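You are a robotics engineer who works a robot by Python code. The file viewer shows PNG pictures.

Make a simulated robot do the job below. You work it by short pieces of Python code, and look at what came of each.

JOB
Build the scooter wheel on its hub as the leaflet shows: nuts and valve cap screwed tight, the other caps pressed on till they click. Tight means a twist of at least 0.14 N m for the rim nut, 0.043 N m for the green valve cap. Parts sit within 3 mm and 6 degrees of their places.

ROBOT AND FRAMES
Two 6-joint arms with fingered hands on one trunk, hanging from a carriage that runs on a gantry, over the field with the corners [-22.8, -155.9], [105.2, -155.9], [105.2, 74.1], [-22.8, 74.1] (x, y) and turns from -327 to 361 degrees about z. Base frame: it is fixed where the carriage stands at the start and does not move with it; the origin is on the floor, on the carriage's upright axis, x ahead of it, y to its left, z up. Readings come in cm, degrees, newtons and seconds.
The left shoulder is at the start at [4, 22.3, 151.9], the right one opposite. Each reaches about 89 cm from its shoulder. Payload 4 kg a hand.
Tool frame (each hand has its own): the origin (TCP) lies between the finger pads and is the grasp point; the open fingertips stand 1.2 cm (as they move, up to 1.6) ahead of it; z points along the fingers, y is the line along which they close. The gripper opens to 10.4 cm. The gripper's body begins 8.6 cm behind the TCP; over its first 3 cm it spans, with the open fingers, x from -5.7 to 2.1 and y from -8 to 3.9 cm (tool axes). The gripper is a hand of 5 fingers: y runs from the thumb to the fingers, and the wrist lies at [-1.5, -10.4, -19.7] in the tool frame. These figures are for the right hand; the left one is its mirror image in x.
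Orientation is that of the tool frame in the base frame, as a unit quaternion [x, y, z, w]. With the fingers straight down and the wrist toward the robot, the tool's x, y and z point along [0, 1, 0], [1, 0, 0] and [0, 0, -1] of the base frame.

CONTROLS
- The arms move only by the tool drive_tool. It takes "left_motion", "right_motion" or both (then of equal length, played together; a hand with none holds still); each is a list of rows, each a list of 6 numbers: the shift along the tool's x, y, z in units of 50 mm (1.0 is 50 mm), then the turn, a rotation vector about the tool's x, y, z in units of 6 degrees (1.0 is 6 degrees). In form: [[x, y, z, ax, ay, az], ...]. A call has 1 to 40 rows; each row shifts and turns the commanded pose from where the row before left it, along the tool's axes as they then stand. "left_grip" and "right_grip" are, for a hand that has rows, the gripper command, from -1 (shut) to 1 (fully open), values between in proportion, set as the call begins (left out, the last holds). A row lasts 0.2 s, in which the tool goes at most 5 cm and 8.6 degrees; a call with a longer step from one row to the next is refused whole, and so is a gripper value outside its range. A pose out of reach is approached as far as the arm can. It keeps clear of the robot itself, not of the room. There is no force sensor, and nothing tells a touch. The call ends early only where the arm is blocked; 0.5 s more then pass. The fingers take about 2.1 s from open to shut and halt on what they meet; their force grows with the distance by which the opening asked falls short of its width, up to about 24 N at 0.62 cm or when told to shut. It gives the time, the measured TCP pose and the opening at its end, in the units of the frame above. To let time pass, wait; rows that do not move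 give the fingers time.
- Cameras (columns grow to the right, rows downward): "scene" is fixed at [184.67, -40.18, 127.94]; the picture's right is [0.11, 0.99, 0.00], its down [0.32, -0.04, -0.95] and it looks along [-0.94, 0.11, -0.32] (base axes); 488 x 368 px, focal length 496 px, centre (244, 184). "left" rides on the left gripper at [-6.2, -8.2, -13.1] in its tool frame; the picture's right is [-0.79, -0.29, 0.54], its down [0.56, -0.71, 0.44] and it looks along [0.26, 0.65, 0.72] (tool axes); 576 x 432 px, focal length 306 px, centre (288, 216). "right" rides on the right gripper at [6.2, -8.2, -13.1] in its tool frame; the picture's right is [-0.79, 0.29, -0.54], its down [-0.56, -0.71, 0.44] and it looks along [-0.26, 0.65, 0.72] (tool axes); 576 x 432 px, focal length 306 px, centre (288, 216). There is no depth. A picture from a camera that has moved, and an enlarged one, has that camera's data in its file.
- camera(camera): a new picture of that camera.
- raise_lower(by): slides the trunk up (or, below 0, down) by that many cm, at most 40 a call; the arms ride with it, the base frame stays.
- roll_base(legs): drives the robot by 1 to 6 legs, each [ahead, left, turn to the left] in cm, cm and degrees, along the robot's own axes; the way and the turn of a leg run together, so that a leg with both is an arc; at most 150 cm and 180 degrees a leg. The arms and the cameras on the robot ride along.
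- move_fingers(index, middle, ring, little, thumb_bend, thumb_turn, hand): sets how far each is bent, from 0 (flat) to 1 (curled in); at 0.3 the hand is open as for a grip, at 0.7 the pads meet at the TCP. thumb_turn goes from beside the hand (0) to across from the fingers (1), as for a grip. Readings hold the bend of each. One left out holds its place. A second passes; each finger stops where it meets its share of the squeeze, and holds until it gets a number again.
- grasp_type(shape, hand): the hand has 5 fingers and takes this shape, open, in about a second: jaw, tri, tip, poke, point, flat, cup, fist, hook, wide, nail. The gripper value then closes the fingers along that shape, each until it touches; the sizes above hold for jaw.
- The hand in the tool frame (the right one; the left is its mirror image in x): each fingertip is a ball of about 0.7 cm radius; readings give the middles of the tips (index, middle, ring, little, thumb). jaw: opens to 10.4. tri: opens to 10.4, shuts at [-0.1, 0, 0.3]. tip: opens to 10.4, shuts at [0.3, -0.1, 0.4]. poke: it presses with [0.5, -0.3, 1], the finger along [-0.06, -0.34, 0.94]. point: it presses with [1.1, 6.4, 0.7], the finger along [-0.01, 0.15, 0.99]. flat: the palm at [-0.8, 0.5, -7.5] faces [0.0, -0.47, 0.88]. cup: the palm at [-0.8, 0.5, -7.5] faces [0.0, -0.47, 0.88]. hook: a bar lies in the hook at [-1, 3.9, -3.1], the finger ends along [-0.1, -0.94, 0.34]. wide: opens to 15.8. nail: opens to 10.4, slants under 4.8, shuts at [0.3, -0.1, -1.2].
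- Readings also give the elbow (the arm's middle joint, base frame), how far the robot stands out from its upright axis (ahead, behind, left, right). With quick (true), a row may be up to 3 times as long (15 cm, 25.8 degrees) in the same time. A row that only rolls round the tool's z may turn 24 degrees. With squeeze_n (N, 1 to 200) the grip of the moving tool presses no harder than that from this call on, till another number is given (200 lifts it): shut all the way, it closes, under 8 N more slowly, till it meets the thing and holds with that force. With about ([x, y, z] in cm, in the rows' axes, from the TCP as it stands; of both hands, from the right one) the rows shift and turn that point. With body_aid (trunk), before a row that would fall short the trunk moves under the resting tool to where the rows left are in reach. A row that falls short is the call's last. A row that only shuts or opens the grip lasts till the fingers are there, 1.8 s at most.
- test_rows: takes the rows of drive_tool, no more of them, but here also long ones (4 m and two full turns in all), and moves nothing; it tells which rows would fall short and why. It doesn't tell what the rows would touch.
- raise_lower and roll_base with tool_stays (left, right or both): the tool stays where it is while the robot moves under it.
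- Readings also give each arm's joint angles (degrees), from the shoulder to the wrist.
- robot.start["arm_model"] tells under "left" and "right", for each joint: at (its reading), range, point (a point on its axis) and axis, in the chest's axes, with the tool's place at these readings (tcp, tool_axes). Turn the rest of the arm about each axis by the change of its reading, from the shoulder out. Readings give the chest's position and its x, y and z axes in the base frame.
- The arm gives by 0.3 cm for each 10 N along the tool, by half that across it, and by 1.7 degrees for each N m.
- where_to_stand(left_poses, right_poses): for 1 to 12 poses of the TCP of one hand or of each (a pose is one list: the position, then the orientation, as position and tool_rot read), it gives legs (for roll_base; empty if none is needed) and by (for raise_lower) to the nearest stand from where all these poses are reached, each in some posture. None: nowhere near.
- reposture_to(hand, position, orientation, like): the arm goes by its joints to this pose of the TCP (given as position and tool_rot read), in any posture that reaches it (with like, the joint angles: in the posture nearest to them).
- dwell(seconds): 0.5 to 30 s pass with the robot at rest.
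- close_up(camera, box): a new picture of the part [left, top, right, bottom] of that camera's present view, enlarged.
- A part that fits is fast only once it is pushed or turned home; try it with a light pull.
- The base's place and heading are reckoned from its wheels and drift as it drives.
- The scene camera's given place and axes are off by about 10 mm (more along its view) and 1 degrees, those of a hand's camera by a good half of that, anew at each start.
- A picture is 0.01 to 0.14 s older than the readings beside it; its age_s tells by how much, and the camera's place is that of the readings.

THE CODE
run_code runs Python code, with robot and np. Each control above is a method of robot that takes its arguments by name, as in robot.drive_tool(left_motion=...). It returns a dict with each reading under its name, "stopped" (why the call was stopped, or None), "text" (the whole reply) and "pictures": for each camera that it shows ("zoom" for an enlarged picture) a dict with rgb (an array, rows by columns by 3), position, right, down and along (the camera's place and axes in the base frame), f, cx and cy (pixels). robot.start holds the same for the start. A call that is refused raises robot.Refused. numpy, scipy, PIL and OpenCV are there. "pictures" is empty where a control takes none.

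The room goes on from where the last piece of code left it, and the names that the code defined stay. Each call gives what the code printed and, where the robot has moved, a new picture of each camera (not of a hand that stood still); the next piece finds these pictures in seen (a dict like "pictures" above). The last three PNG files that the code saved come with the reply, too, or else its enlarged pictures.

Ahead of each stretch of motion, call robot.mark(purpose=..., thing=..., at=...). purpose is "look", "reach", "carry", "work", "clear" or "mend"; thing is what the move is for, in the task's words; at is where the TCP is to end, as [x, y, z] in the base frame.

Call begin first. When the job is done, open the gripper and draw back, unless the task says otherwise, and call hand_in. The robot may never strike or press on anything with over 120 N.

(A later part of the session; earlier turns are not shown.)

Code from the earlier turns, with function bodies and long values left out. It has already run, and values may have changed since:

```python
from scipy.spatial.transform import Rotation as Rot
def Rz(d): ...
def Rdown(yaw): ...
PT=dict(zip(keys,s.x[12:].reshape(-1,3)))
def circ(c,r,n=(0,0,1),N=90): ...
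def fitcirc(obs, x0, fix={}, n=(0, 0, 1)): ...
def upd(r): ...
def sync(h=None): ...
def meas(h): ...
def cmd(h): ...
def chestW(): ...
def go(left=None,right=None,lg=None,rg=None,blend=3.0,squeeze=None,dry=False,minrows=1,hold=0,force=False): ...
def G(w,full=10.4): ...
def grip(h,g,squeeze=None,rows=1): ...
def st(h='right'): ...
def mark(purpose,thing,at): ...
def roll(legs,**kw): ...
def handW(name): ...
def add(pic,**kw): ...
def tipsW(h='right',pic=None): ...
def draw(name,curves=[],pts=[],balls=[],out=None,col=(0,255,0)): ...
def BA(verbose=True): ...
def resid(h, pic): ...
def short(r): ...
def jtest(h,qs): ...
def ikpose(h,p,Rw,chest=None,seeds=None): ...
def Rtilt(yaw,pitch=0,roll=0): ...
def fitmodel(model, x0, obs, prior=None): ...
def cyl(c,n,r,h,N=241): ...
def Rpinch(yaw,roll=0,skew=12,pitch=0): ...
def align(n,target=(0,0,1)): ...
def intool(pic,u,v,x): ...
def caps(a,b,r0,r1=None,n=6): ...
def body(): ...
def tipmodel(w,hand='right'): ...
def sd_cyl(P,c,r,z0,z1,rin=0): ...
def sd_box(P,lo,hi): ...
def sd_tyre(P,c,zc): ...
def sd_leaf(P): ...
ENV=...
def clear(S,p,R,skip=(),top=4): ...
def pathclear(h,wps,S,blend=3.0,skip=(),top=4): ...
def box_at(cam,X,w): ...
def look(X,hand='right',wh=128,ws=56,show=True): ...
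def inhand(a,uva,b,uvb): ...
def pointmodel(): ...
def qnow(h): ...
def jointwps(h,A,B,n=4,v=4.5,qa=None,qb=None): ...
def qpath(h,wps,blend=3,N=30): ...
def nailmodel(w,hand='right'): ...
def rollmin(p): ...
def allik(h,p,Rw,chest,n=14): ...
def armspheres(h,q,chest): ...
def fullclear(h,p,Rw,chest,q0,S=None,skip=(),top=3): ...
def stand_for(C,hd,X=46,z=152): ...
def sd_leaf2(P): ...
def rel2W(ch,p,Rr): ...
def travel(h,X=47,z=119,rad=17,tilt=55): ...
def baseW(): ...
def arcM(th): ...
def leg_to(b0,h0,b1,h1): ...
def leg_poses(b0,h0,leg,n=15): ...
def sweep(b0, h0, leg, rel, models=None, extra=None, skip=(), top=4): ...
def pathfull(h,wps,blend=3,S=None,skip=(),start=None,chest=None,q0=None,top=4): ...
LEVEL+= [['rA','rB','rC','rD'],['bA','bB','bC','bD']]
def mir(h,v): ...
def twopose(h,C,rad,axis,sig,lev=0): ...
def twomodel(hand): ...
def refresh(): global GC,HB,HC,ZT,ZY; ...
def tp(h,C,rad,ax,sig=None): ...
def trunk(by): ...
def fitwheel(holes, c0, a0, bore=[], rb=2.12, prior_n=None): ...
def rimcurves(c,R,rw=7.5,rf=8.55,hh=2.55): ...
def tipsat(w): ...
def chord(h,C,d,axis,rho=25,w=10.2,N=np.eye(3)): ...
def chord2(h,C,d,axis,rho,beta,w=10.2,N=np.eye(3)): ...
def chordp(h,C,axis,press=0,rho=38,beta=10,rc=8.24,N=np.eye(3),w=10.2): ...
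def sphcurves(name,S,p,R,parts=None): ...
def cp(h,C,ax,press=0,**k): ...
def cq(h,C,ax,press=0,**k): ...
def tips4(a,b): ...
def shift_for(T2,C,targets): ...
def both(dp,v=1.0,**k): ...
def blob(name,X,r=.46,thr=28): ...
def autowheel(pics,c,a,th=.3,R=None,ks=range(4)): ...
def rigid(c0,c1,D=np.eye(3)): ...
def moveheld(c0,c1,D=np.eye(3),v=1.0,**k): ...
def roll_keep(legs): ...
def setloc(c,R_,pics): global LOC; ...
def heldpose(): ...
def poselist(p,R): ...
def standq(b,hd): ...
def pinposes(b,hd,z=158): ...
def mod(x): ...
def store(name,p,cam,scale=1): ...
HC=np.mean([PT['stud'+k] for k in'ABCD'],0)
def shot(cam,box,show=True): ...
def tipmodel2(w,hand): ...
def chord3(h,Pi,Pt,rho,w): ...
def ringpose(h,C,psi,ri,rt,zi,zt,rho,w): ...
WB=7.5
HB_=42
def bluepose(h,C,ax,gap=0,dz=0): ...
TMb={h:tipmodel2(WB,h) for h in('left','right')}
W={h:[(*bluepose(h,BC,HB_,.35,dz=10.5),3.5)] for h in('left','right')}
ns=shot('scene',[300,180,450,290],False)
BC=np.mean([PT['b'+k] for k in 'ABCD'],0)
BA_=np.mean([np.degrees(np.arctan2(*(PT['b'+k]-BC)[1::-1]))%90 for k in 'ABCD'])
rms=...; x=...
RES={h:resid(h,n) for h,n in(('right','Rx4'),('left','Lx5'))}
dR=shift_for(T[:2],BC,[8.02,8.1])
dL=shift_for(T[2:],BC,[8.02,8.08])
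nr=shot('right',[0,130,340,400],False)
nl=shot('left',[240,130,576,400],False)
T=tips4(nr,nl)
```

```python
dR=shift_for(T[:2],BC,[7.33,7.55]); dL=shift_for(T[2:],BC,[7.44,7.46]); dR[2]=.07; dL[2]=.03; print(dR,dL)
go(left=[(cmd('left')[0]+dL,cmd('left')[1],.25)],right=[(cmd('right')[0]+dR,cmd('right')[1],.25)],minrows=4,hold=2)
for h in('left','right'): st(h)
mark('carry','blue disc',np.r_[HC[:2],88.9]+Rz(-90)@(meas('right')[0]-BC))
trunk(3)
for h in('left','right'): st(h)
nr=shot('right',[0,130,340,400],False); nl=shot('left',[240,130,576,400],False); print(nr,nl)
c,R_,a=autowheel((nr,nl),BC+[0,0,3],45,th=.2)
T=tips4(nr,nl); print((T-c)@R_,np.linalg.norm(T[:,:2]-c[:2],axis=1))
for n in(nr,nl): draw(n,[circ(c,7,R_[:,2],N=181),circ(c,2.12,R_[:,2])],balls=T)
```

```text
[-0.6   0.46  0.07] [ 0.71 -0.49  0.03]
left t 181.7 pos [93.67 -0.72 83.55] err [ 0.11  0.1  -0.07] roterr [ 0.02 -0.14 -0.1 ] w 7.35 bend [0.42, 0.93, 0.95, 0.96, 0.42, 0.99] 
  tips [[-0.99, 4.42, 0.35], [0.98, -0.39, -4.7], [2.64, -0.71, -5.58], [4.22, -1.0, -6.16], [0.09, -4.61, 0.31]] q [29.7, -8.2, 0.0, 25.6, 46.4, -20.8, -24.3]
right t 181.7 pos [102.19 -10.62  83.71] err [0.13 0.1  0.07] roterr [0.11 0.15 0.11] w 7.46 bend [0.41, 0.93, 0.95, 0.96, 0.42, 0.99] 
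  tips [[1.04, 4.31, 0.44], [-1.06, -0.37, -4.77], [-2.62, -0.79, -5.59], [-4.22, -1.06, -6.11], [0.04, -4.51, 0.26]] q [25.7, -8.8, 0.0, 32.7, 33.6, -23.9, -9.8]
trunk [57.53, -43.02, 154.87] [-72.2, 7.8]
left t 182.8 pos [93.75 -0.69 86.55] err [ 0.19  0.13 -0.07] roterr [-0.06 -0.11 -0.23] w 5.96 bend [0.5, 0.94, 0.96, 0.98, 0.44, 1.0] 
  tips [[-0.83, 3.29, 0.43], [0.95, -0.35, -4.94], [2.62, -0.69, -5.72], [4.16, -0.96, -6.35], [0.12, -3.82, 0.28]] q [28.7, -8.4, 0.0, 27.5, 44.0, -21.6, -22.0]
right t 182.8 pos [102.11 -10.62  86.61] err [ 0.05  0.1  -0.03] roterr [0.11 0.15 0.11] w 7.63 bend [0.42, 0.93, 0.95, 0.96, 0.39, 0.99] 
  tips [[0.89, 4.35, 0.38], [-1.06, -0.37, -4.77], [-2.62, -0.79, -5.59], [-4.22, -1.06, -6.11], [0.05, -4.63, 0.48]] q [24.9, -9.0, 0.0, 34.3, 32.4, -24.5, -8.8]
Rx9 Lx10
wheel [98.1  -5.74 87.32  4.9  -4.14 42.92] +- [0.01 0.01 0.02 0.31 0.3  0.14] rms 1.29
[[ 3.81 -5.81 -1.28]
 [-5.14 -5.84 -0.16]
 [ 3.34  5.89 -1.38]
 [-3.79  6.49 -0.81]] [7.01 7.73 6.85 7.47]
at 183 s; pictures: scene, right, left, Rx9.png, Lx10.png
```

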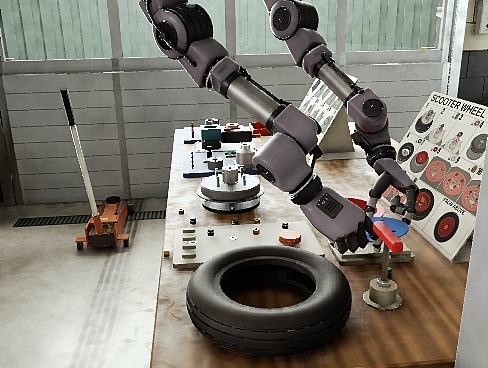

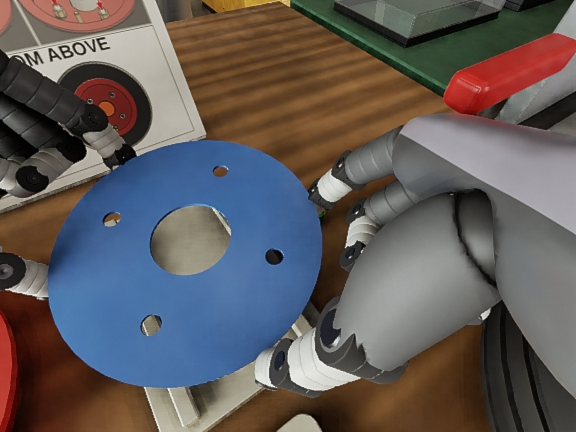

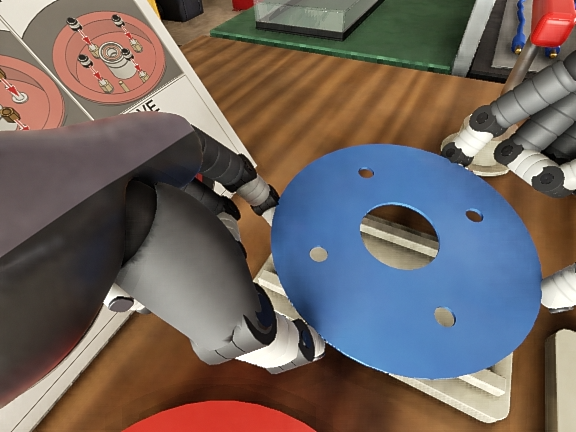

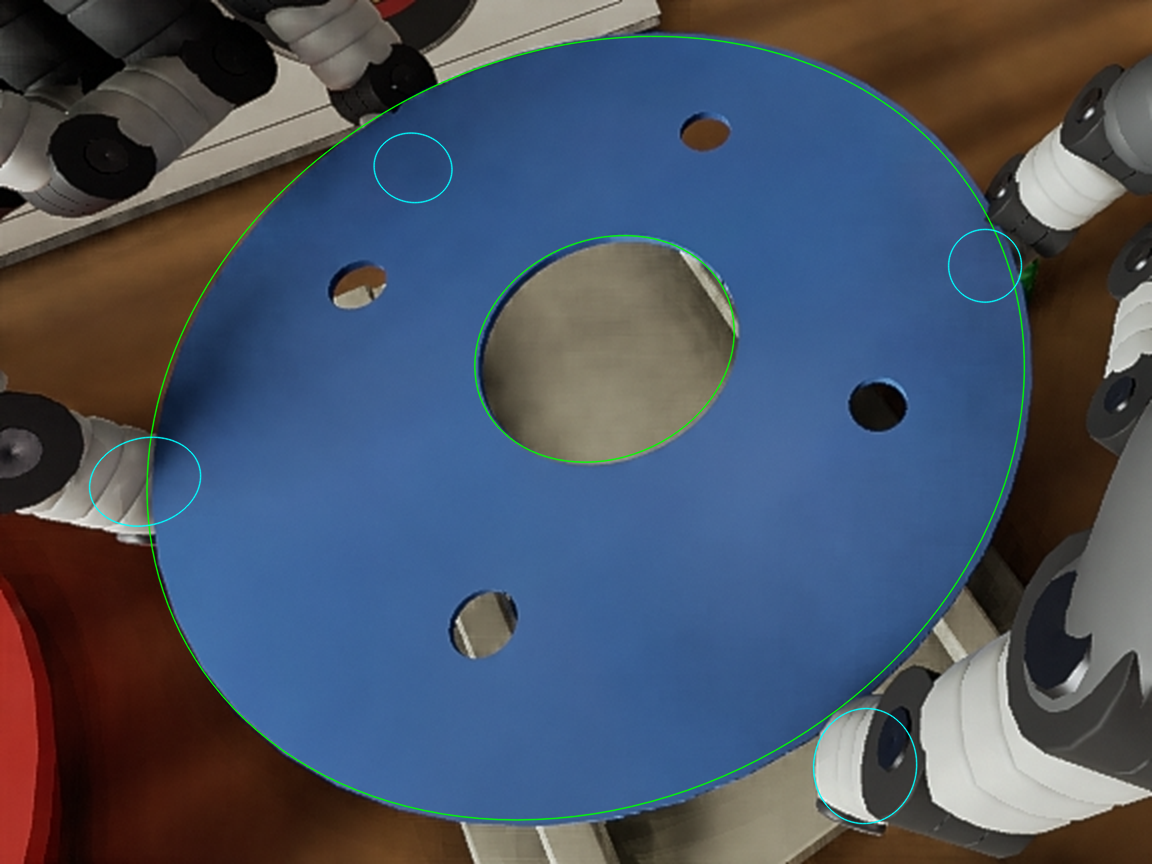

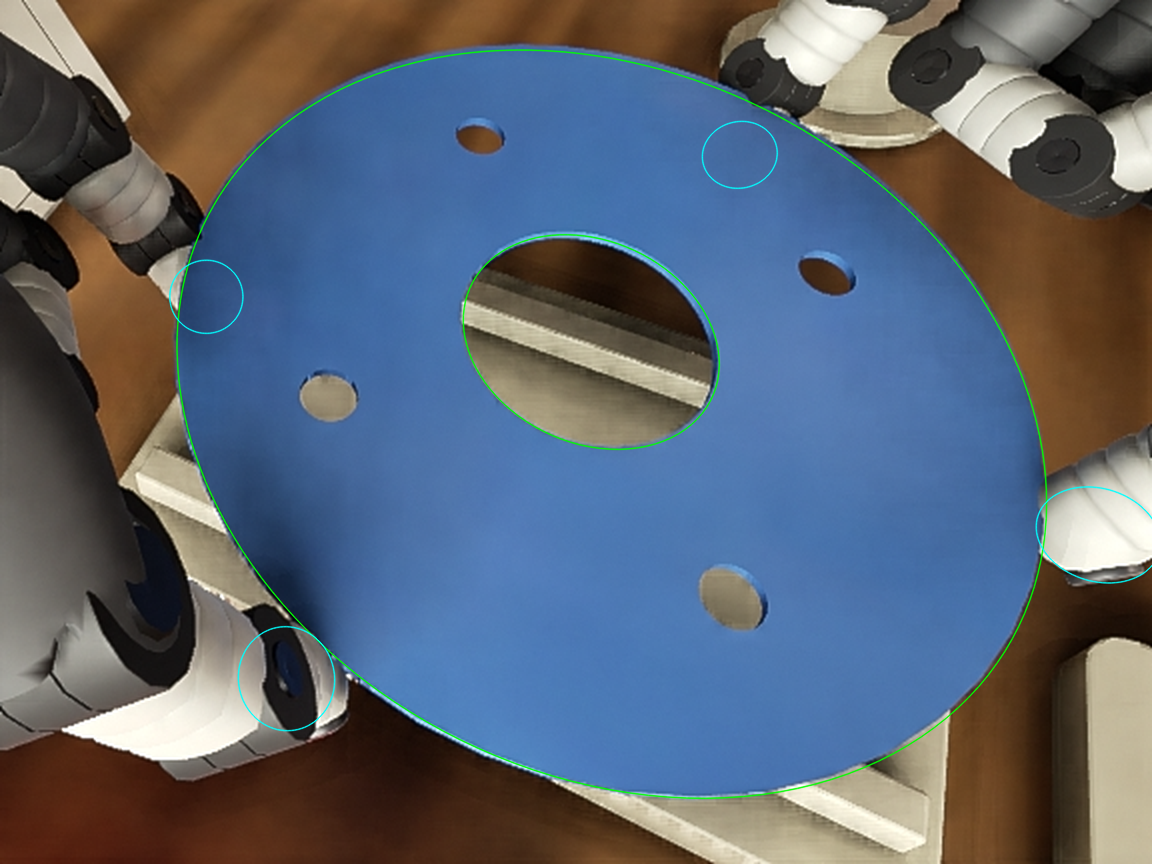

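```python
upd(robot.dwell(seconds=1.5))
for h in('left','right'): st(h)
def lookblue(c,a,show=True):
    nr=shot('right',[0,110,350,410],False); nl=shot('left',[230,110,576,410],False); print(nr,nl)
    c,R_,a=autowheel((nr,nl),c,a,th=.2,R=LASTR[0]); LASTR[0]=R_
    T=tips4(nr,nl); print((T-c)@R_,np.linalg.norm(((T-c)@R_)[:,:2],axis=1))
    if show:
        for n in(nr,nl): draw(n,[circ(c,7,R_[:,2],N=181),circ(c,2.12,R_[:,2])],balls=T)
    setloc(c,R_,{'right':nr,'left':nl})
    return c,R_,a,T
LASTR=[R_]
c,R_,a,T=lookblue(c,a)
```

```text
left t 184.3 pos [93.79 -0.68 86.57] err [ 0.23  0.14 -0.05] roterr [-0.02 -0.25 -0.08] w 7.49 bend [0.42, 0.93, 0.95, 0.96, 0.42, 0.99] 
  tips [[-0.95, 4.3, 0.5], [0.99, -0.44, -4.65], [2.55, -0.71, -5.58], [4.25, -1.03, -6.19], [-0.02, -4.59, 0.34]] q [28.7, -8.5, 0.0, 27.5, 43.9, -21.4, -21.9]
right t 184.3 pos [102.11 -10.59  86.63] err [ 0.05  0.13 -0.01] roterr [0.11 0.15 0.11] w 7.69 bend [0.42, 0.93, 0.95, 0.96, 0.4, 0.99] 
  tips [[0.89, 4.35, 0.38], [-1.03, -0.4, -4.76], [-2.61, -0.75, -5.59], [-4.25, -0.98, -6.1], [-0.01, -4.52, 0.35]] q [24.9, -9.0, 0.0, 34.3, 32.4, -24.5, -8.8]
Rx11 Lx12
wheel [98.28 -5.88 87.2   7.98  3.4  46.76] +- [0.02 0.02 0.03 0.39 0.62 0.25] rms 13.71
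[[ 3.51 -5.86 -0.19]
 [-5.37 -5.36  0.48]
 [ 4.76  5.53 -1.8 ]
 [-4.11  6.62 -1.58]] [6.83 7.58 7.3  7.79]
at 184 s; pictures: scene, left, Rx11.png, Lx12.png
```

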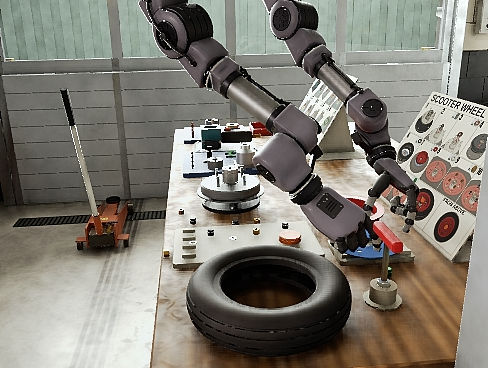

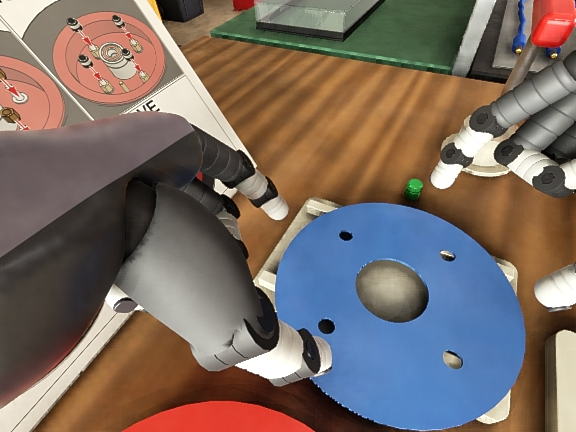

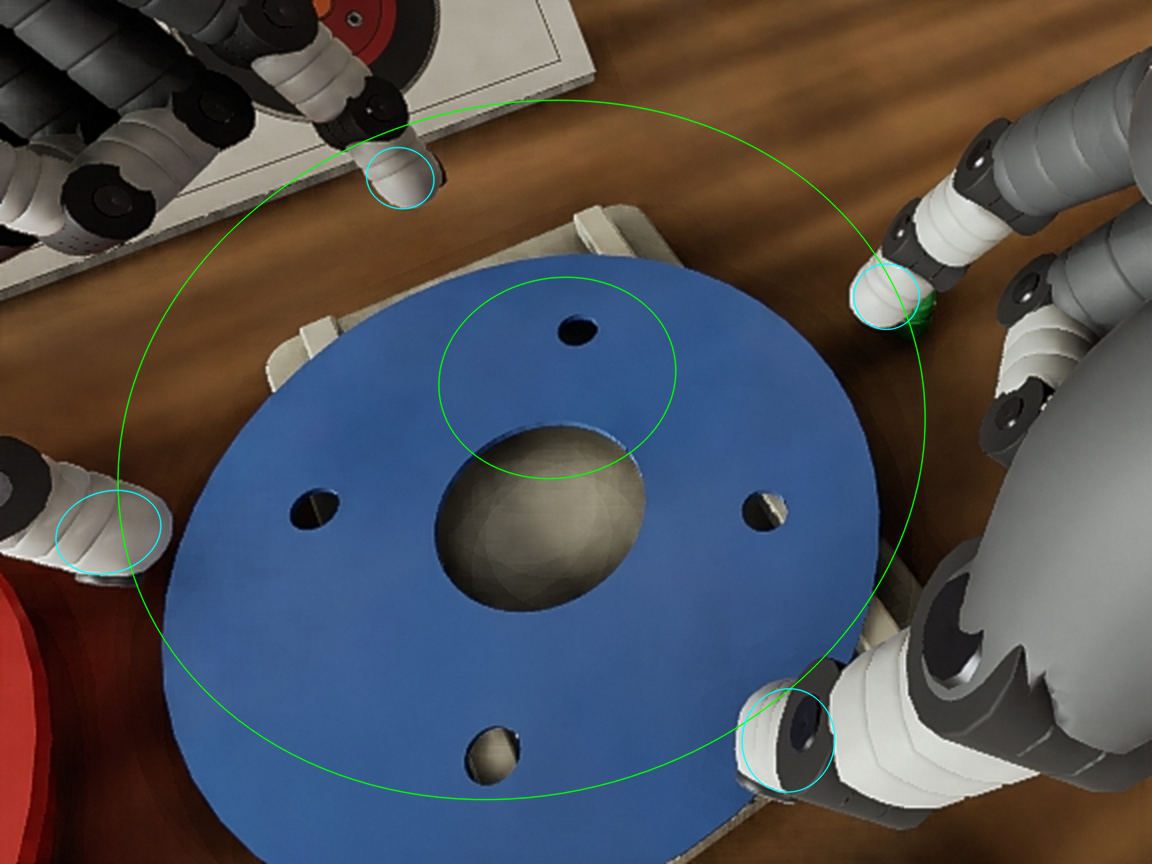

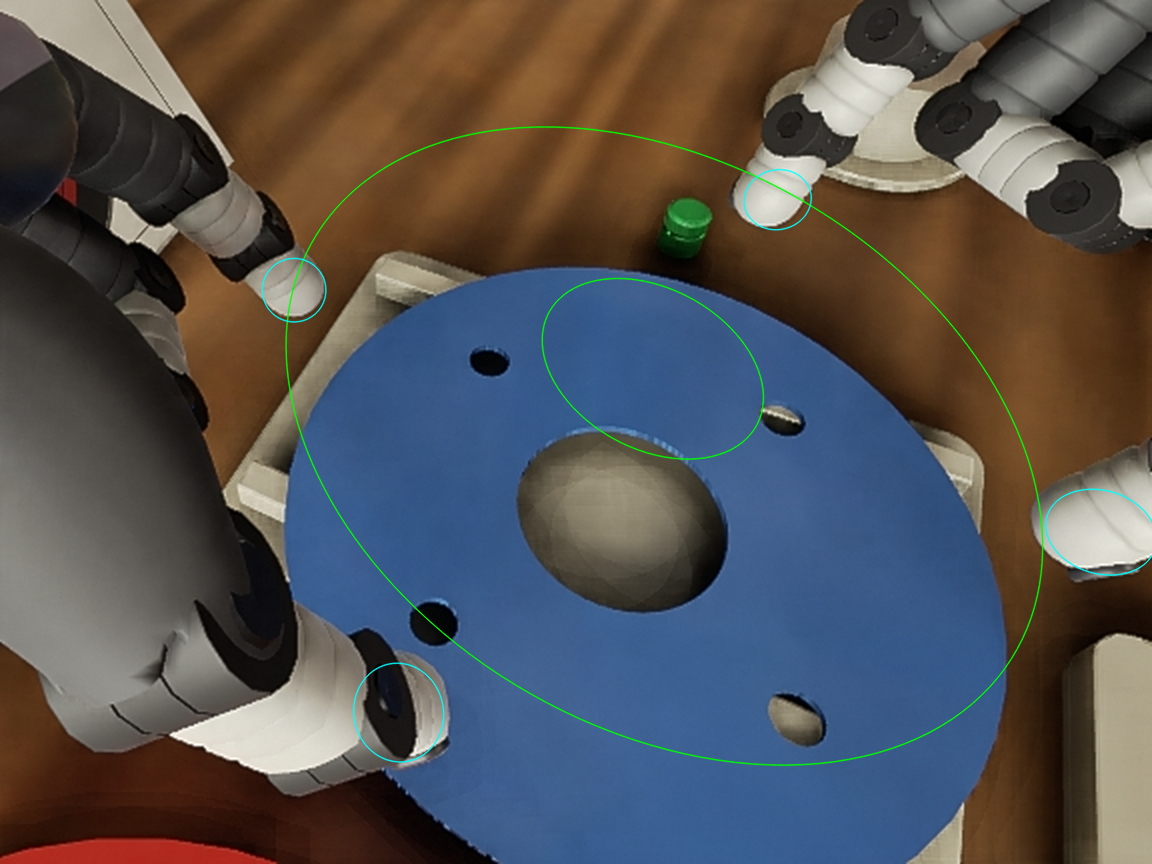

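```python
nr=shot('right',[0,140,360,432],True); nl=shot('left',[220,150,576,432],True); ns=shot('scene',[320,200,430,285]); print(nr,nl,ns)
c,R_,a=fitwheel([('Rx11',0,577,330),('Rx11',1,314,509),('Rx11',2,493,755),('Rx11',3,765,511),('Lx12',0,489,360),('Lx12',1,434,621),('Lx12',2,797,719),('Lx12',3,783,419)],BC,45)
```

```text
Rx13 Lx14 Sx15
wheel [96.89 -6.44 83.96  0.45 -0.29 56.67] +- [0.01 0.01 0.02 0.41 0.4  0.15] rms 1.36
at 184 s; pictures: Rx13.png, Lx14.png, Sx15.png
```

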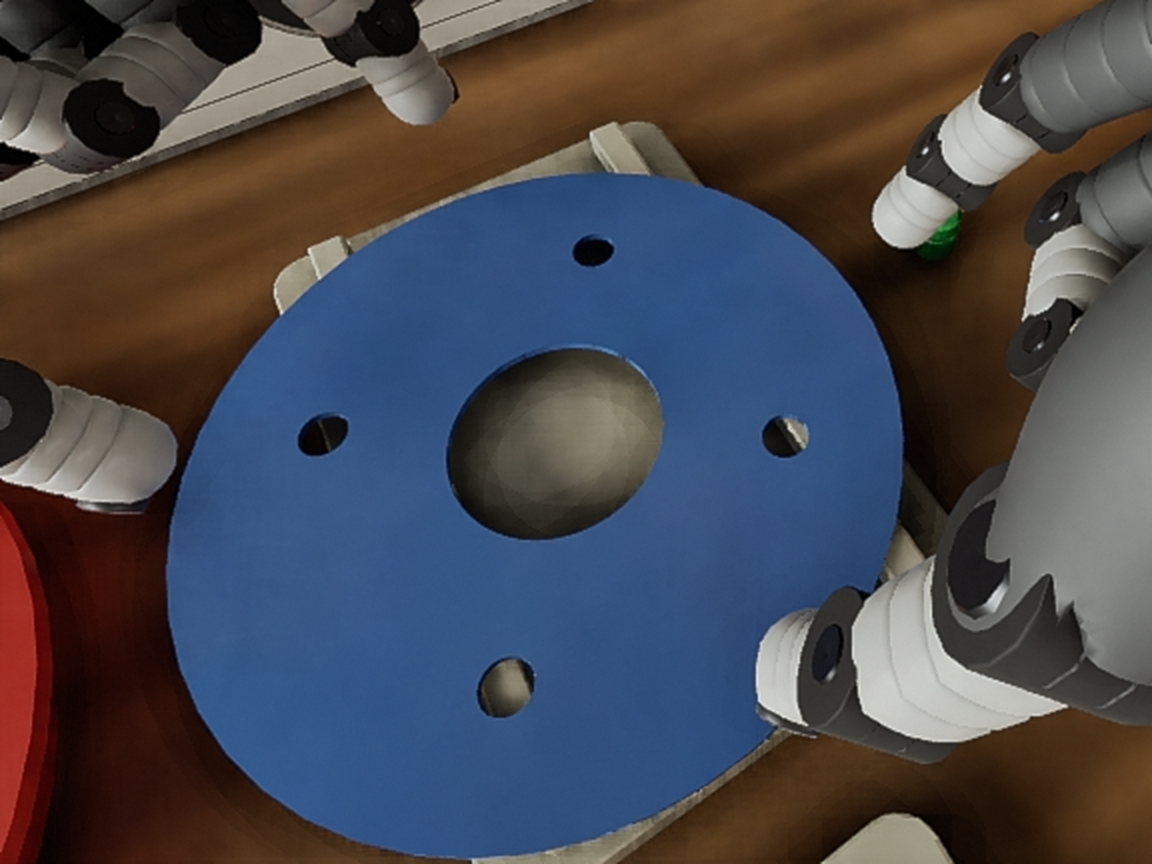

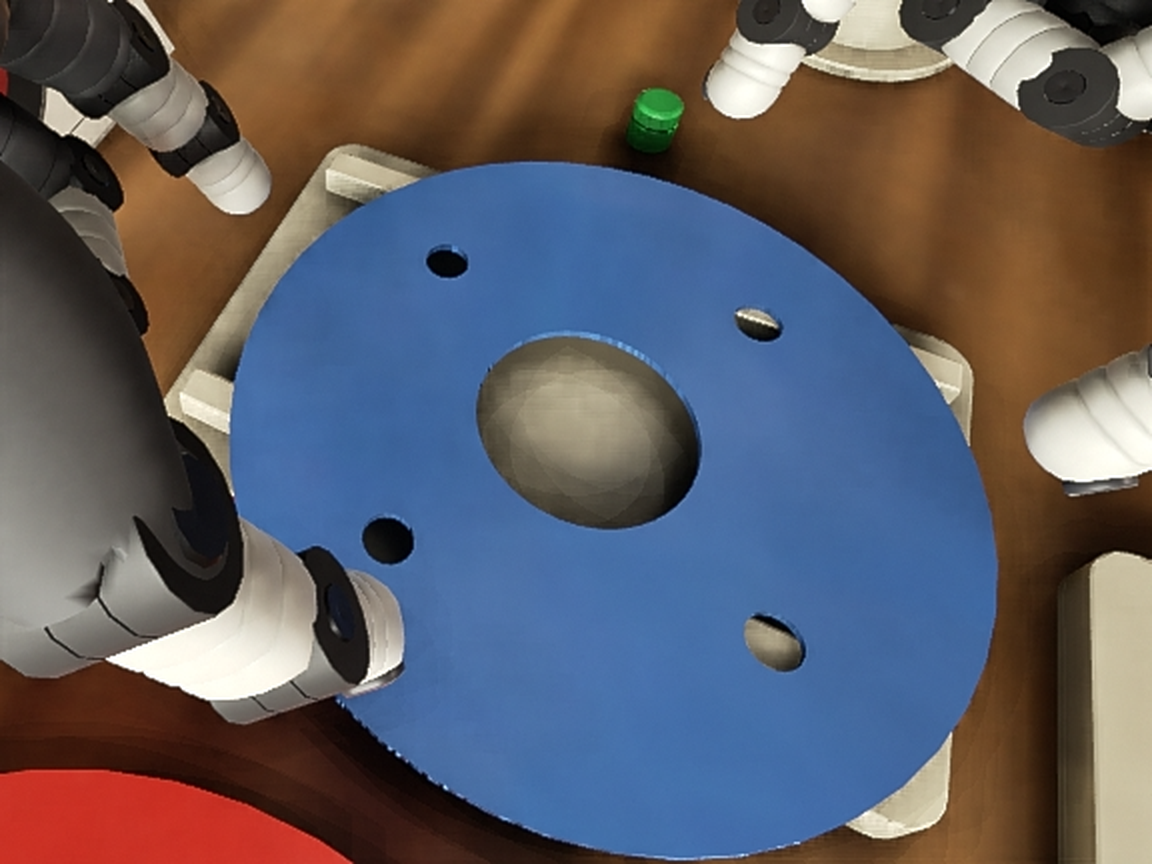

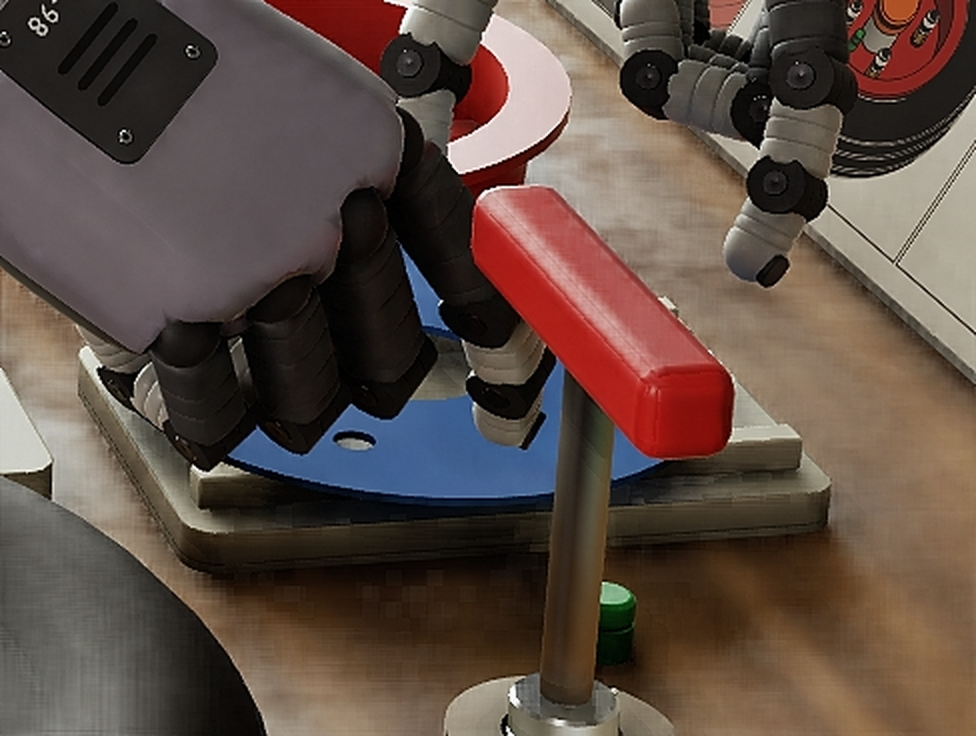

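```python
BC2=c.copy(); BA2=a; BC=BC2
ENV['blue']=lambda P:sd_cyl(P,BC[:2],7.0,BC[2]-.2,BC[2],rin=2.12)
def trimodel(w,hand='right'):
    S=tipmodel2(w,'right'); S['middle']=S['index']+[-2.0,0,0,0]; S['curl']=S['curl'][9:]
    if hand=='left':
        for v in S.values(): v[:,0]*=-1
    return S
TR=trimodel(5.6); YB=33
def bpose(C,yaw,z): R=Rdown(yaw); return np.r_[C[:2],z]-R@np.array([0,-4.6,.33]),R
for b in((46,6,0),(48,8,0),(50,8,0),(48,4,0),(50,2,0),(52,-6,10),(55,-15,20),(50,6,-10)):
    ch=(np.array([b[0],b[1],152.]),Rz(b[2])); o=[]
    for C,yaw,z in((BC,YB,83.88),(BC,YB,97),(HC,YB-11.7,97),(HC,YB-11.7,92.4)):
        e,q=ikpose('right',*bpose(C,yaw,z),chest=[b[0],b[1],152,b[2]]); o.append((float(e),q.astype(int).tolist(),round(float(q[1]-rollmin(q[0])))))
    print(b,o)
print(clear(TR,*bpose(BC,YB,83.88),top=8))
```

```text
(46, 6, 0) [(0.0, [25, -11, 38, 16, -32, -43], 1), (0.0, [15, -15, 77, 6, -61, -35], -6), (0.0, [-46, 36, 120, 29, -33, -5], 46), (0.0, [-41, 29, 112, 34, -33, -17], 38)]
(48, 8, 0) [(0.0, [19, -9, 48, 17, -37, -43], 1), (0.0, [11, -13, 83, 8, -63, -36], -4), (0.0, [-52, 42, 119, 28, -25, 0], 52), (0.0, [-45, 34, 111, 37, -27, -16], 44)]
(50, 8, 0) [(0.0, [14, -10, 55, 16, -39, -43], 0), (0.0, [8, -14, 88, 7, -64, -36], -4), (0.0, [-56, 42, 119, 24, -22, 3], 52), (0.0, [-48, 34, 112, 36, -24, -15], 44)]
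(48, 4, 0) [(0.0, [20, -13, 45, 11, -34, -40], -3), (0.0, [12, -18, 81, 2, -61, -35], -8), (0.0, [-49, 31, 123, 26, -34, -7], 40), (0.0, [-44, 25, 114, 31, -33, -18], 34)]
(50, 2, 0) [(0.0, [16, -16, 50, 7, -34, -38], -6), (0.0, [8, -22, 84, -1, -61, -36], -12), (0.0, [-51, 26, 125, 23, -35, -10], 36), (0.0, [-46, 21, 116, 28, -33, -20], 30)]
(52, -6, 10) [(0.0, [9, -18, 56, -5, -31, -22], -8), (2.53, [2, -23, 88, -10, -57, -27], -14), (0.0, [-59, 5, 128, 12, -33, -14], 14), (0.0, [-55, 4, 119, 14, -28, -18], 14)]
(55, -15, 20) [(0.0, [6, -21, 55, -23, -26, 0], -12), (7.96, [-2, -23, 89, -21, -52, -16], -14), (0.19, [-66, -23, 129, 12, -28, -35], -14), (0.0, [-61, -19, 119, 9, -22, -28], -10)]
(50, 6, -10) [(0.0, [24, -18, 37, 12, -33, -48], -6), (2.27, [13, -23, 76, 0, -62, -43], -14), (0.0, [-39, 29, 122, 36, -44, -23], 38), (0.0, [-35, 24, 113, 39, -43, -32], 34)]
[(0.15, 'index', 'rest'), (0.16, 'thumb', 'rest'), (0.32, 'thumb', 'blue'), (0.33, 'index', 'blue'), (0.35, 'middle', 'blue'), (0.74, 'index', 'rails'), (0.86, 'middle', 'rest'), (1.11, 'index', 'table')]
at 184 s; pictures: none, as the robot has not moved
```

```python
for b in((46,12,0),(46,14,0),(45,5,10),(46,7,8),(47,20,-8),(44,-2,18)):
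    o=[]
    for C,yaw,z in((BC,YB,83.88),(BC,YB,96),(HC,YB-11.7,96),(HC,YB-11.7,92.4)):
        e,q=ikpose('right',*bpose(C,yaw,z),chest=[b[0],b[1],152,b[2]]); o.append((float(e),q.astype(int).tolist(),round(float(q[1]-rollmin(q[0])))))
    print(b,o)
```

```text
(46, 12, 0) [(0.0, [24, -5, 42, 25, -37, -48], 7), (0.0, [15, -7, 78, 14, -62, -36], 2), (0.0, [-49, 48, 113, 38, -22, -4], 58), (0.0, [-43, 41, 107, 46, -25, -18], 50)]
(46, 14, 0) [(0.0, [24, -3, 43, 27, -38, -50], 9), (0.0, [15, -4, 79, 17, -62, -37], 6), (0.0, [-50, 52, 111, 41, -18, -4], 62), (0.0, [-43, 44, 105, 51, -23, -20], 54)]
(45, 5, 10) [(0.0, [18, -4, 51, 17, -35, -34], 6), (0.0, [10, -6, 83, 9, -59, -26], 4), (0.0, [-57, 37, 116, 11, -20, 18], 46), (0.0, [-51, 31, 111, 20, -21, 3], 40)]
(46, 7, 8) [(0.0, [17, -4, 53, 19, -37, -37], 6), (0.0, [10, -6, 84, 11, -61, -28], 4), (0.0, [-57, 41, 115, 13, -17, 18], 50), (0.0, [-51, 35, 110, 25, -19, 1], 44)]
(47, 20, -8) [(0.0, [37, -3, 22, 38, -35, -67], 14), (0.0, [20, -5, 72, 21, -64, -45], 5), (0.0, [-36, 54, 104, 68, -29, -32], 64), (0.0, [-30, 46, 97, 70, -33, -42], 56)]
(44, -2, 18) [(0.0, [16, -5, 51, 8, -32, -21], 4), (0.0, [9, -7, 83, 3, -57, -17], 2), (0.0, [-58, 23, 120, 0, -25, 20], 32), (0.0, [-53, 19, 113, 5, -22, 12], 28)]
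at 184 s; pictures: none, as the robot has not moved
```

```python
sync(); b0,h0=baseW(); cN,CN=chestW(); B1=np.array([47.,12.,cN[2]]); ch1=(B1,Rz(0))
for C,yaw,z in((BC,YB,83.88),(BC,YB,96),(HC,YB-11.7,96),(HC,YB-11.7,92.4)):
    print(ikpose('right',*bpose(C,yaw,z),chest=[*B1,0]))
p,R=bpose(BC,YB,99); pr=cN+CN@(p-B1+[0,-2,0]); Rr=CN@R
pl=cN+CN@np.array([42,26,116-cN[2]]); Rl=CN@Rdown(-50)
pR0,RR0=cmd('right'); pL0,RL0=cmd('left')
W={'right':[(pR0+CN@[-1,-1.5,5],RR0,3),(pr,Rr,4.5)],'left':[(pL0+CN@[-1.5,1.2,5],RL0,3),(pl,Rl,4.5)]}
for h in W: Q=pathfull(h,W[h],S=TMb[h]); print(Q[[0,5,10,20,29]].round())
go(left=W['left'],right=W['right'],dry=True)
leg=leg_to(b0,h0,B1,0); print(leg)
rel={h:(CN.T@(W[h][-1][0]-cN),CN.T@W[h][-1][1],qpath(h,W[h])[0][-1]) for h in W}
print(sweep(b0,h0,leg,rel,{'left':TMb['left'],'right':trimodel(10.2)}),[b[:2].round().tolist() for b,hd in leg_poses(b0,h0,leg)[::3]])
```

```text
(0.0, array([ 28.,  -4.,  29.,  32., -29., -56.]))
(0.0, array([ 14.,  -7.,  75.,  15., -57., -38.]))
(0.0, array([-46.,  42., 109.,  44., -23., -15.]))
(0.0, array([-40.,  37., 102.,  51., -25., -27.]))
right rows 10 ikerr 0 qmin [ 13.  -9.  35.  17. -63. -37.] qmax [ 24.  -4.  81.  32. -25.   0.] [(1.59, 'palm', 'wrench'), (1.65, 'curl', 'wrench'), (2.16, 'thumb', 'blue'), (2.53, 'index', 'wrench')]
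[[ 24.  -9.  35.  32. -25.  -8.]
 [ 17.  -9.  53.  23. -34.  -0.]
 [ 13.  -8.  66.  20. -45.  -5.]
 [ 13.  -6.  77.  18. -58. -26.]
 [ 13.  -4.  81.  17. -63. -37.]]
left rows 12 ikerr 0 qmin [ -0. -10.  30.  24. -91. -28.] qmax [ 27.  23. 126.  47. -22.  -4.] [(1.92, 'thumb', 'blue'), (2.35, 'thumb', 'red'), (2.43, 'curl', 'leaflet'), (4.61, 'palm', 'leaflet')]
[[ 27.  -9.  30.  41. -22. -19.]
 [ 15. -10.  56.  26. -35.  -5.]
 [  7.  -7.  81.  24. -53. -11.]
 [  1.   7. 113.  34. -83. -26.]
 [ -0.  23. 126.  47. -91. -28.]]
left 12 {'err': 0, 'jump': np.float64(13.5), 'margin': array([ 66.,  13.,  18., 117.,  24., 144.]), 'q': array([ -0.,  23., 126.,  47., -91., -28.])}
right 12 {'err': 0, 'jump': np.float64(10.1), 'margin': array([ 79.,  14.,  37., 134.,  52., 135.]), 'q': array([ 13.,  -4.,  81.,  17., -63., -37.])}
[10.55, 56.42, -43.16]
[(3.94, 'right', 'middle', 'wrench'), (4.28, 'right', 'index', 'wrench'), (5.71, 'left', 'index', 'leaflet'), (5.76, 'left', 'thumb', 'leaflet')] [[58.0, -43.0], [52.0, -32.0], [48.0, -21.0], [46.0, -8.0], [46.0, 4.0]]
at 184 s; pictures: scene
```

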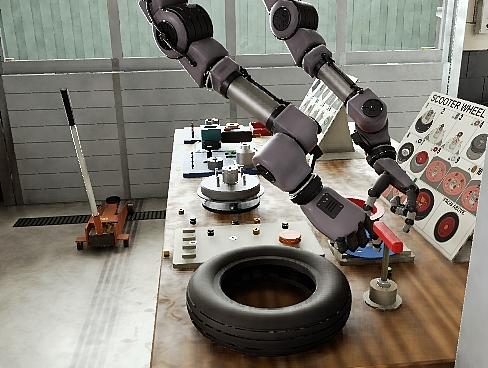

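```python
W['left'][-1]=(pl+[0,0,3],Rl,4.5); W['right'][-1]=(pr+[0,0,1],Rr,4.5); B1=np.array([48.,12.,cN[2]])
mark('mend','blue disc',bpose(BC,YB,83.88)[0])
go(left=W['left'],right=W['right'])
upd(robot.grasp_type(shape='tri',hand='right'))
roll([leg_to(b0,h0,B1,0)]); print(baseW())
Wr=[(*bpose(BC,YB,87.0),3.5)]
pathfull('right',Wr,S=trimodel(8))
go(right=Wr,rg=G(5.6)); st('right')
nr=shot('right',[100,170,420,432]); ns=shot('scene',[320,200,430,285]); print(nr,ns)
```

```text
base [48.05, 12.15, -0.0] chest [47.82, 12.06, 154.78]
(array([ 47.98,  12.23, 154.78]), np.float64(0.04846304116983158))
right rows 6 ikerr 0 qmin [ 13.  -5.  51.  16. -65. -46.] qmax [ 18.  -4.  83.  23. -40. -36.] [(2.91, 'thumb', 'blue'), (3.04, 'index', 'blue'), (3.04, 'middle', 'blue'), (3.57, 'curl', 'wrench')]
right t 194.0 pos [100.58  -3.77  87.46] err [-0.17  0.16  0.13] roterr [ 0.1  -0.05  0.26] w 5.29 bend [0.48, 0.49, 0.95, 0.96, 0.51, 1.0] 
  tips [[0.91, 3.62, 0.36], [-0.99, 3.36, 0.36], [-2.6, -0.85, -5.53], [-4.23, -0.96, -6.06], [0.01, -3.27, 0.3]] q [17.7, -5.0, 0.0, 52.6, 22.6, -40.7, -46.3]
Rx16 Sx17
at 194 s; pictures: scene, right, left, Rx16.png, Sx17.png
```

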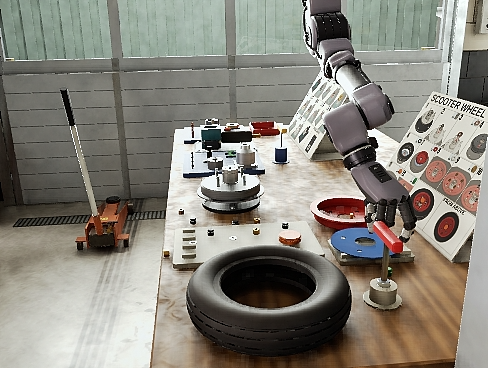

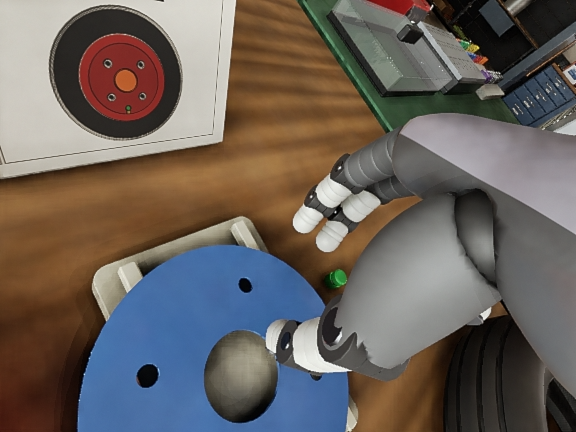

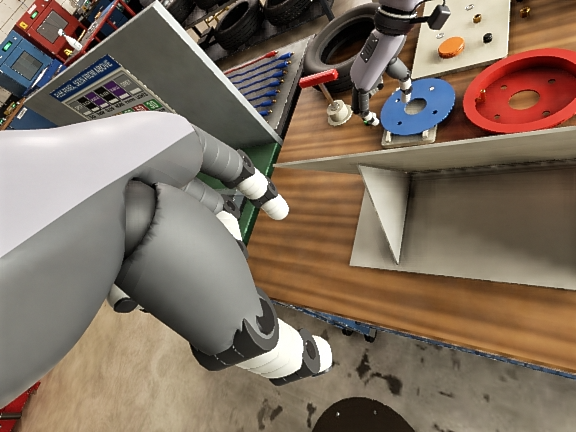

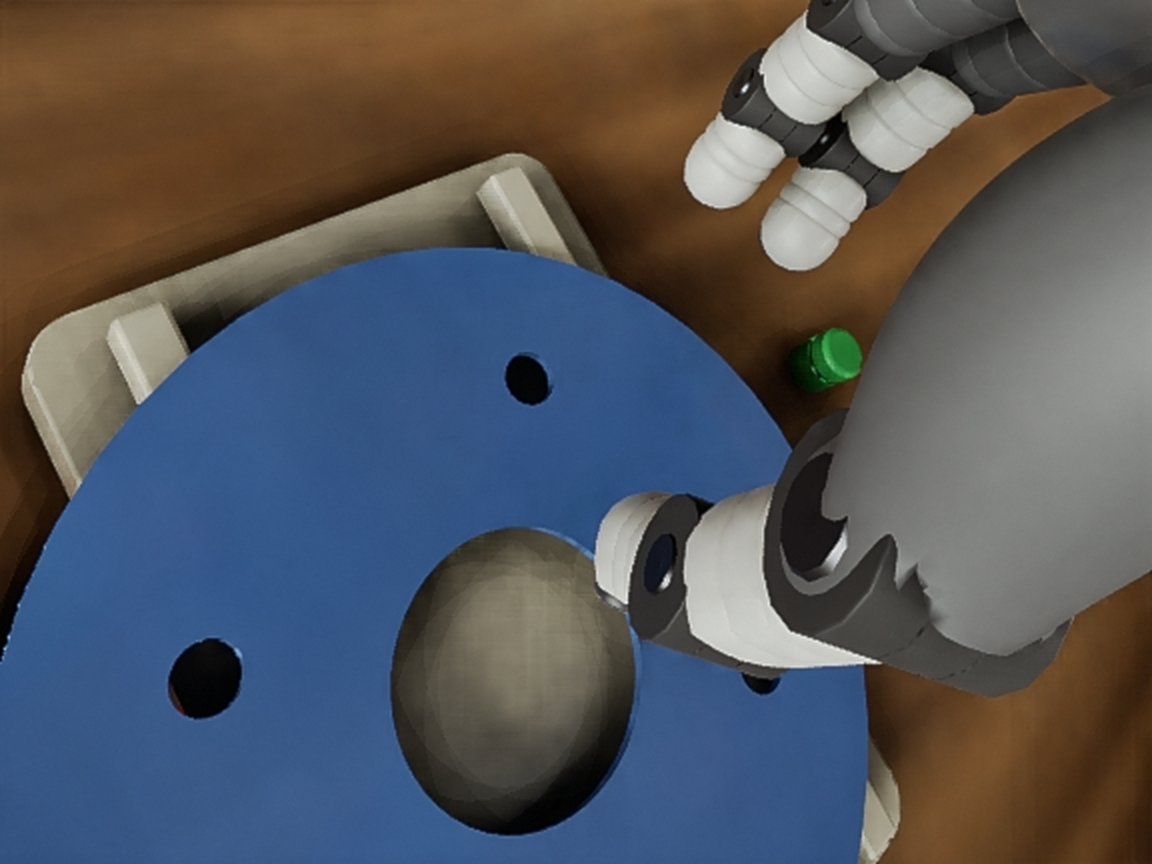

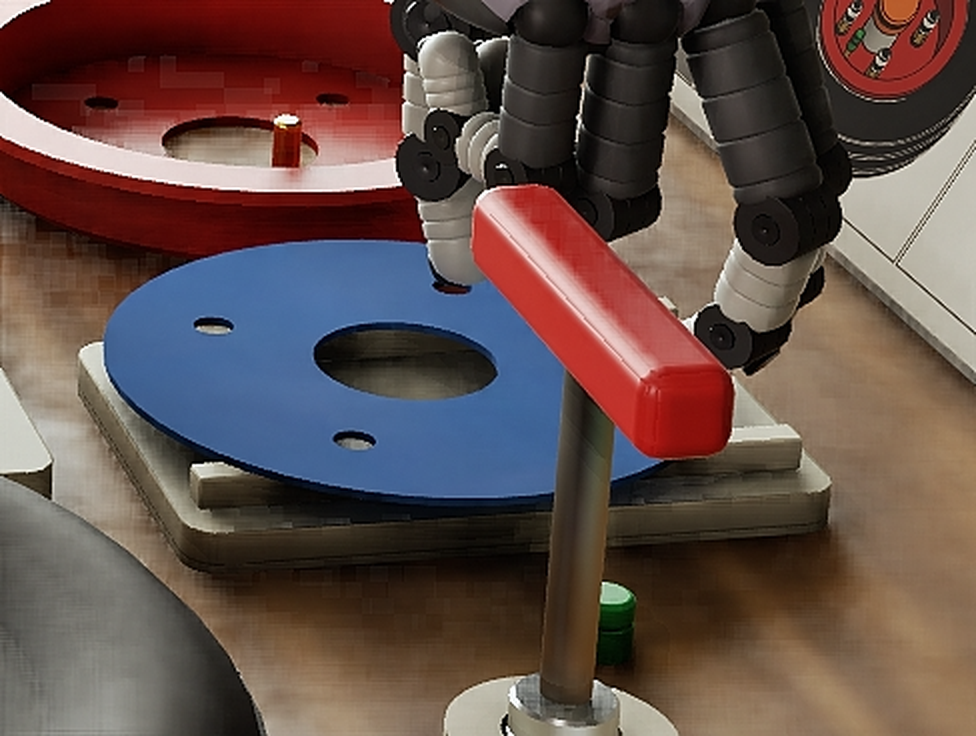

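```python
add('Rx13',c0=(593,250),c1=(323,433),c2=(507,687),c3=(786,436)); add('Lx14',c0=(447,260),c1=(388,538),c2=(774,642),c3=(758,323),green=(659,105))
add('Rx16',c0=(529,378),c1=(206,679),green=(843,353)); add('Sx17',c2=(213,325),c3=(353,439))
LEVEL.append(['c0','c1','c2','c3'])
BA(); cc=np.array([PT['c%d'%k] for k in range(4)]); BC=cc.mean(0); BA2=np.mean([np.degrees(np.arctan2(*(x-BC)[1::-1]))%90 for x in cc]); print(BC,BA2)
RES['right']=resid('right','Rx16'); print(RES['right'])
T=tipsW('right','Rx16')[[0,1,4]]; print((T-BC)@Rz(YB))
draw('Rx16',[circ(BC,7,N=181),circ(BC,2.12)],balls=T)
R=Rdown(YB); tgt=np.r_[BC[:2],BC[2]-.12]-R@np.array([-.02,-4.4,.35])-RES['right']
print(tgt-cmd('right')[0])
```

```text
tip b2 [-0.05, -2.72, 0.27] [ 0.12 -0.1 ]
rms 0.5499355350852329
scene [ 0.03  0.34 -0.7  -0.21 -0.48  0.89] +- [0.29 0.11 0.2  0.05 0.11 0.06]
right [-0.69  0.19  0.3  -0.02 -0.05  0.04] +- [0.03 0.03 0.04 0.06 0.06 0.06]
left [ 0.08  0.52 -0.23  0.32  0.5   0.12] +- [0.06 0.05 0.05 0.09 0.09 0.09]
stand 9 [0.03 0.11 0.   0.  ] +- [0.18 0.18 0.02 0.21]
stand 10 [ 0.04 -0.01  0.    0.1 ] +- [0.18 0.29 0.02 0.29]
('right', 178.5) [ 0.02  0.04  0.02  0.04 -0.02  0.01]
('left', 184.3) [-0.01 -0.03 -0.   -0.03  0.01 -0.  ]
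('right', 184.3) [ 0.    0.02  0.01  0.03 -0.01 -0.  ]
('right', 194.0) [ 0.   -0.    0.01  0.   -0.    0.  ]
[96.89 -6.44 83.99] 56.68662560002166
[-0.16  0.14  0.13]
[[ 8.18  1.09  3.12]
 [ 7.93 -0.82  3.11]
 [ 1.29  0.15  3.16]]
[-0.06 -0.2  -3.24]
at 194 s; pictures: Rx16.png
```

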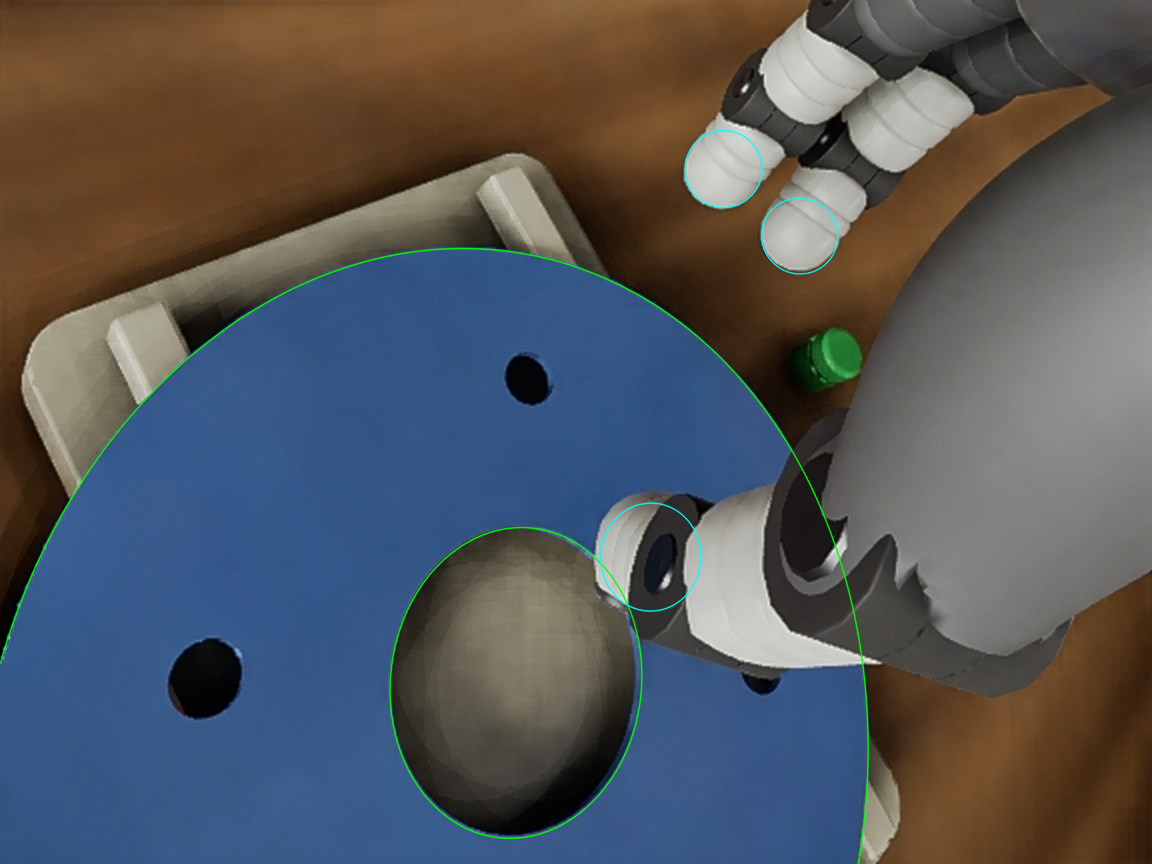

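```python
tgt[2]-=.02
go(right=[(tgt+[0,0,1.6],R,1.2),(tgt,R,.7)],rg=G(6.1),blend=.5,minrows=5); st('right')
nr=shot('right',[100,150,420,432],False); T=tipsW('right',nr)[[0,1,4]]; L=(T-BC)@Rz(YB); print(L)
draw(nr,[circ(BC,7,N=181),circ(BC,2.12)],balls=T)
if abs(L[:,2].mean()+.13)<.13:
    grip('right',-1,8); st('right')
    mark('carry','blue disc',bpose(HC,YB-11.7,92.4)[0])
    go(right=[(tgt+[0,0,2.5],R,.8)],minrows=4); st('right')
    nr2=shot('right',[100,150,420,432]); ns=shot('scene',[320,195,430,280]); print(nr2,ns)
```

```text
right t 195.5 pos [100.73  -4.05  84.14] err [0.01 0.11 0.07] roterr [-0.05 -0.1   0.38] w 6.14 bend [0.47, 0.47, 0.95, 0.96, 0.47, 0.99] 
  tips [[0.89, 3.71, 0.46], [-0.96, 3.59, 0.36], [-2.63, -0.71, -5.68], [-4.2, -1.03, -6.22], [0.11, -3.93, 0.2]] q [24.4, -4.0, 0.0, 35.8, 30.0, -31.7, -54.2]
[[ 8.16  0.77 -0.25]
 [ 8.05 -1.08 -0.15]
 [ 0.52 -0.05  0.01]]
right t 196.8 pos [100.74  -4.05  84.15] err [0.02 0.11 0.08] roterr [-0.09  0.31  0.23] w 4.57 bend [0.51, 0.56, 0.95, 0.96, 0.5, 1.0] 
  tips [[0.78, 3.23, 0.43], [-1.05, 2.45, 0.42], [-2.63, -0.71, -5.68], [-4.2, -1.03, -6.22], [-0.01, -3.5, 0.28]] q [24.5, -4.2, 0.0, 35.8, 29.2, -31.7, -53.5]
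right t 198.1 pos [100.61  -4.07  86.65] err [-0.11  0.09  0.08] roterr [-0.1   0.05  0.12] w 2.8 bend [0.59, 0.64, 1.0, 1.0, 0.58, 1.0] 
  tips [[0.72, 2.2, 0.43], [-1.06, 1.44, 0.32], [-2.67, -0.51, -6.23], [-4.2, -0.87, -6.71], [-0.01, -2.17, 0.37]] q [19.2, -4.6, 0.0, 48.8, 23.8, -38.6, -47.6]
Rx19 Sx20
at 198 s; pictures: scene, right, Rx18.png, Rx19.png, Sx20.png
```

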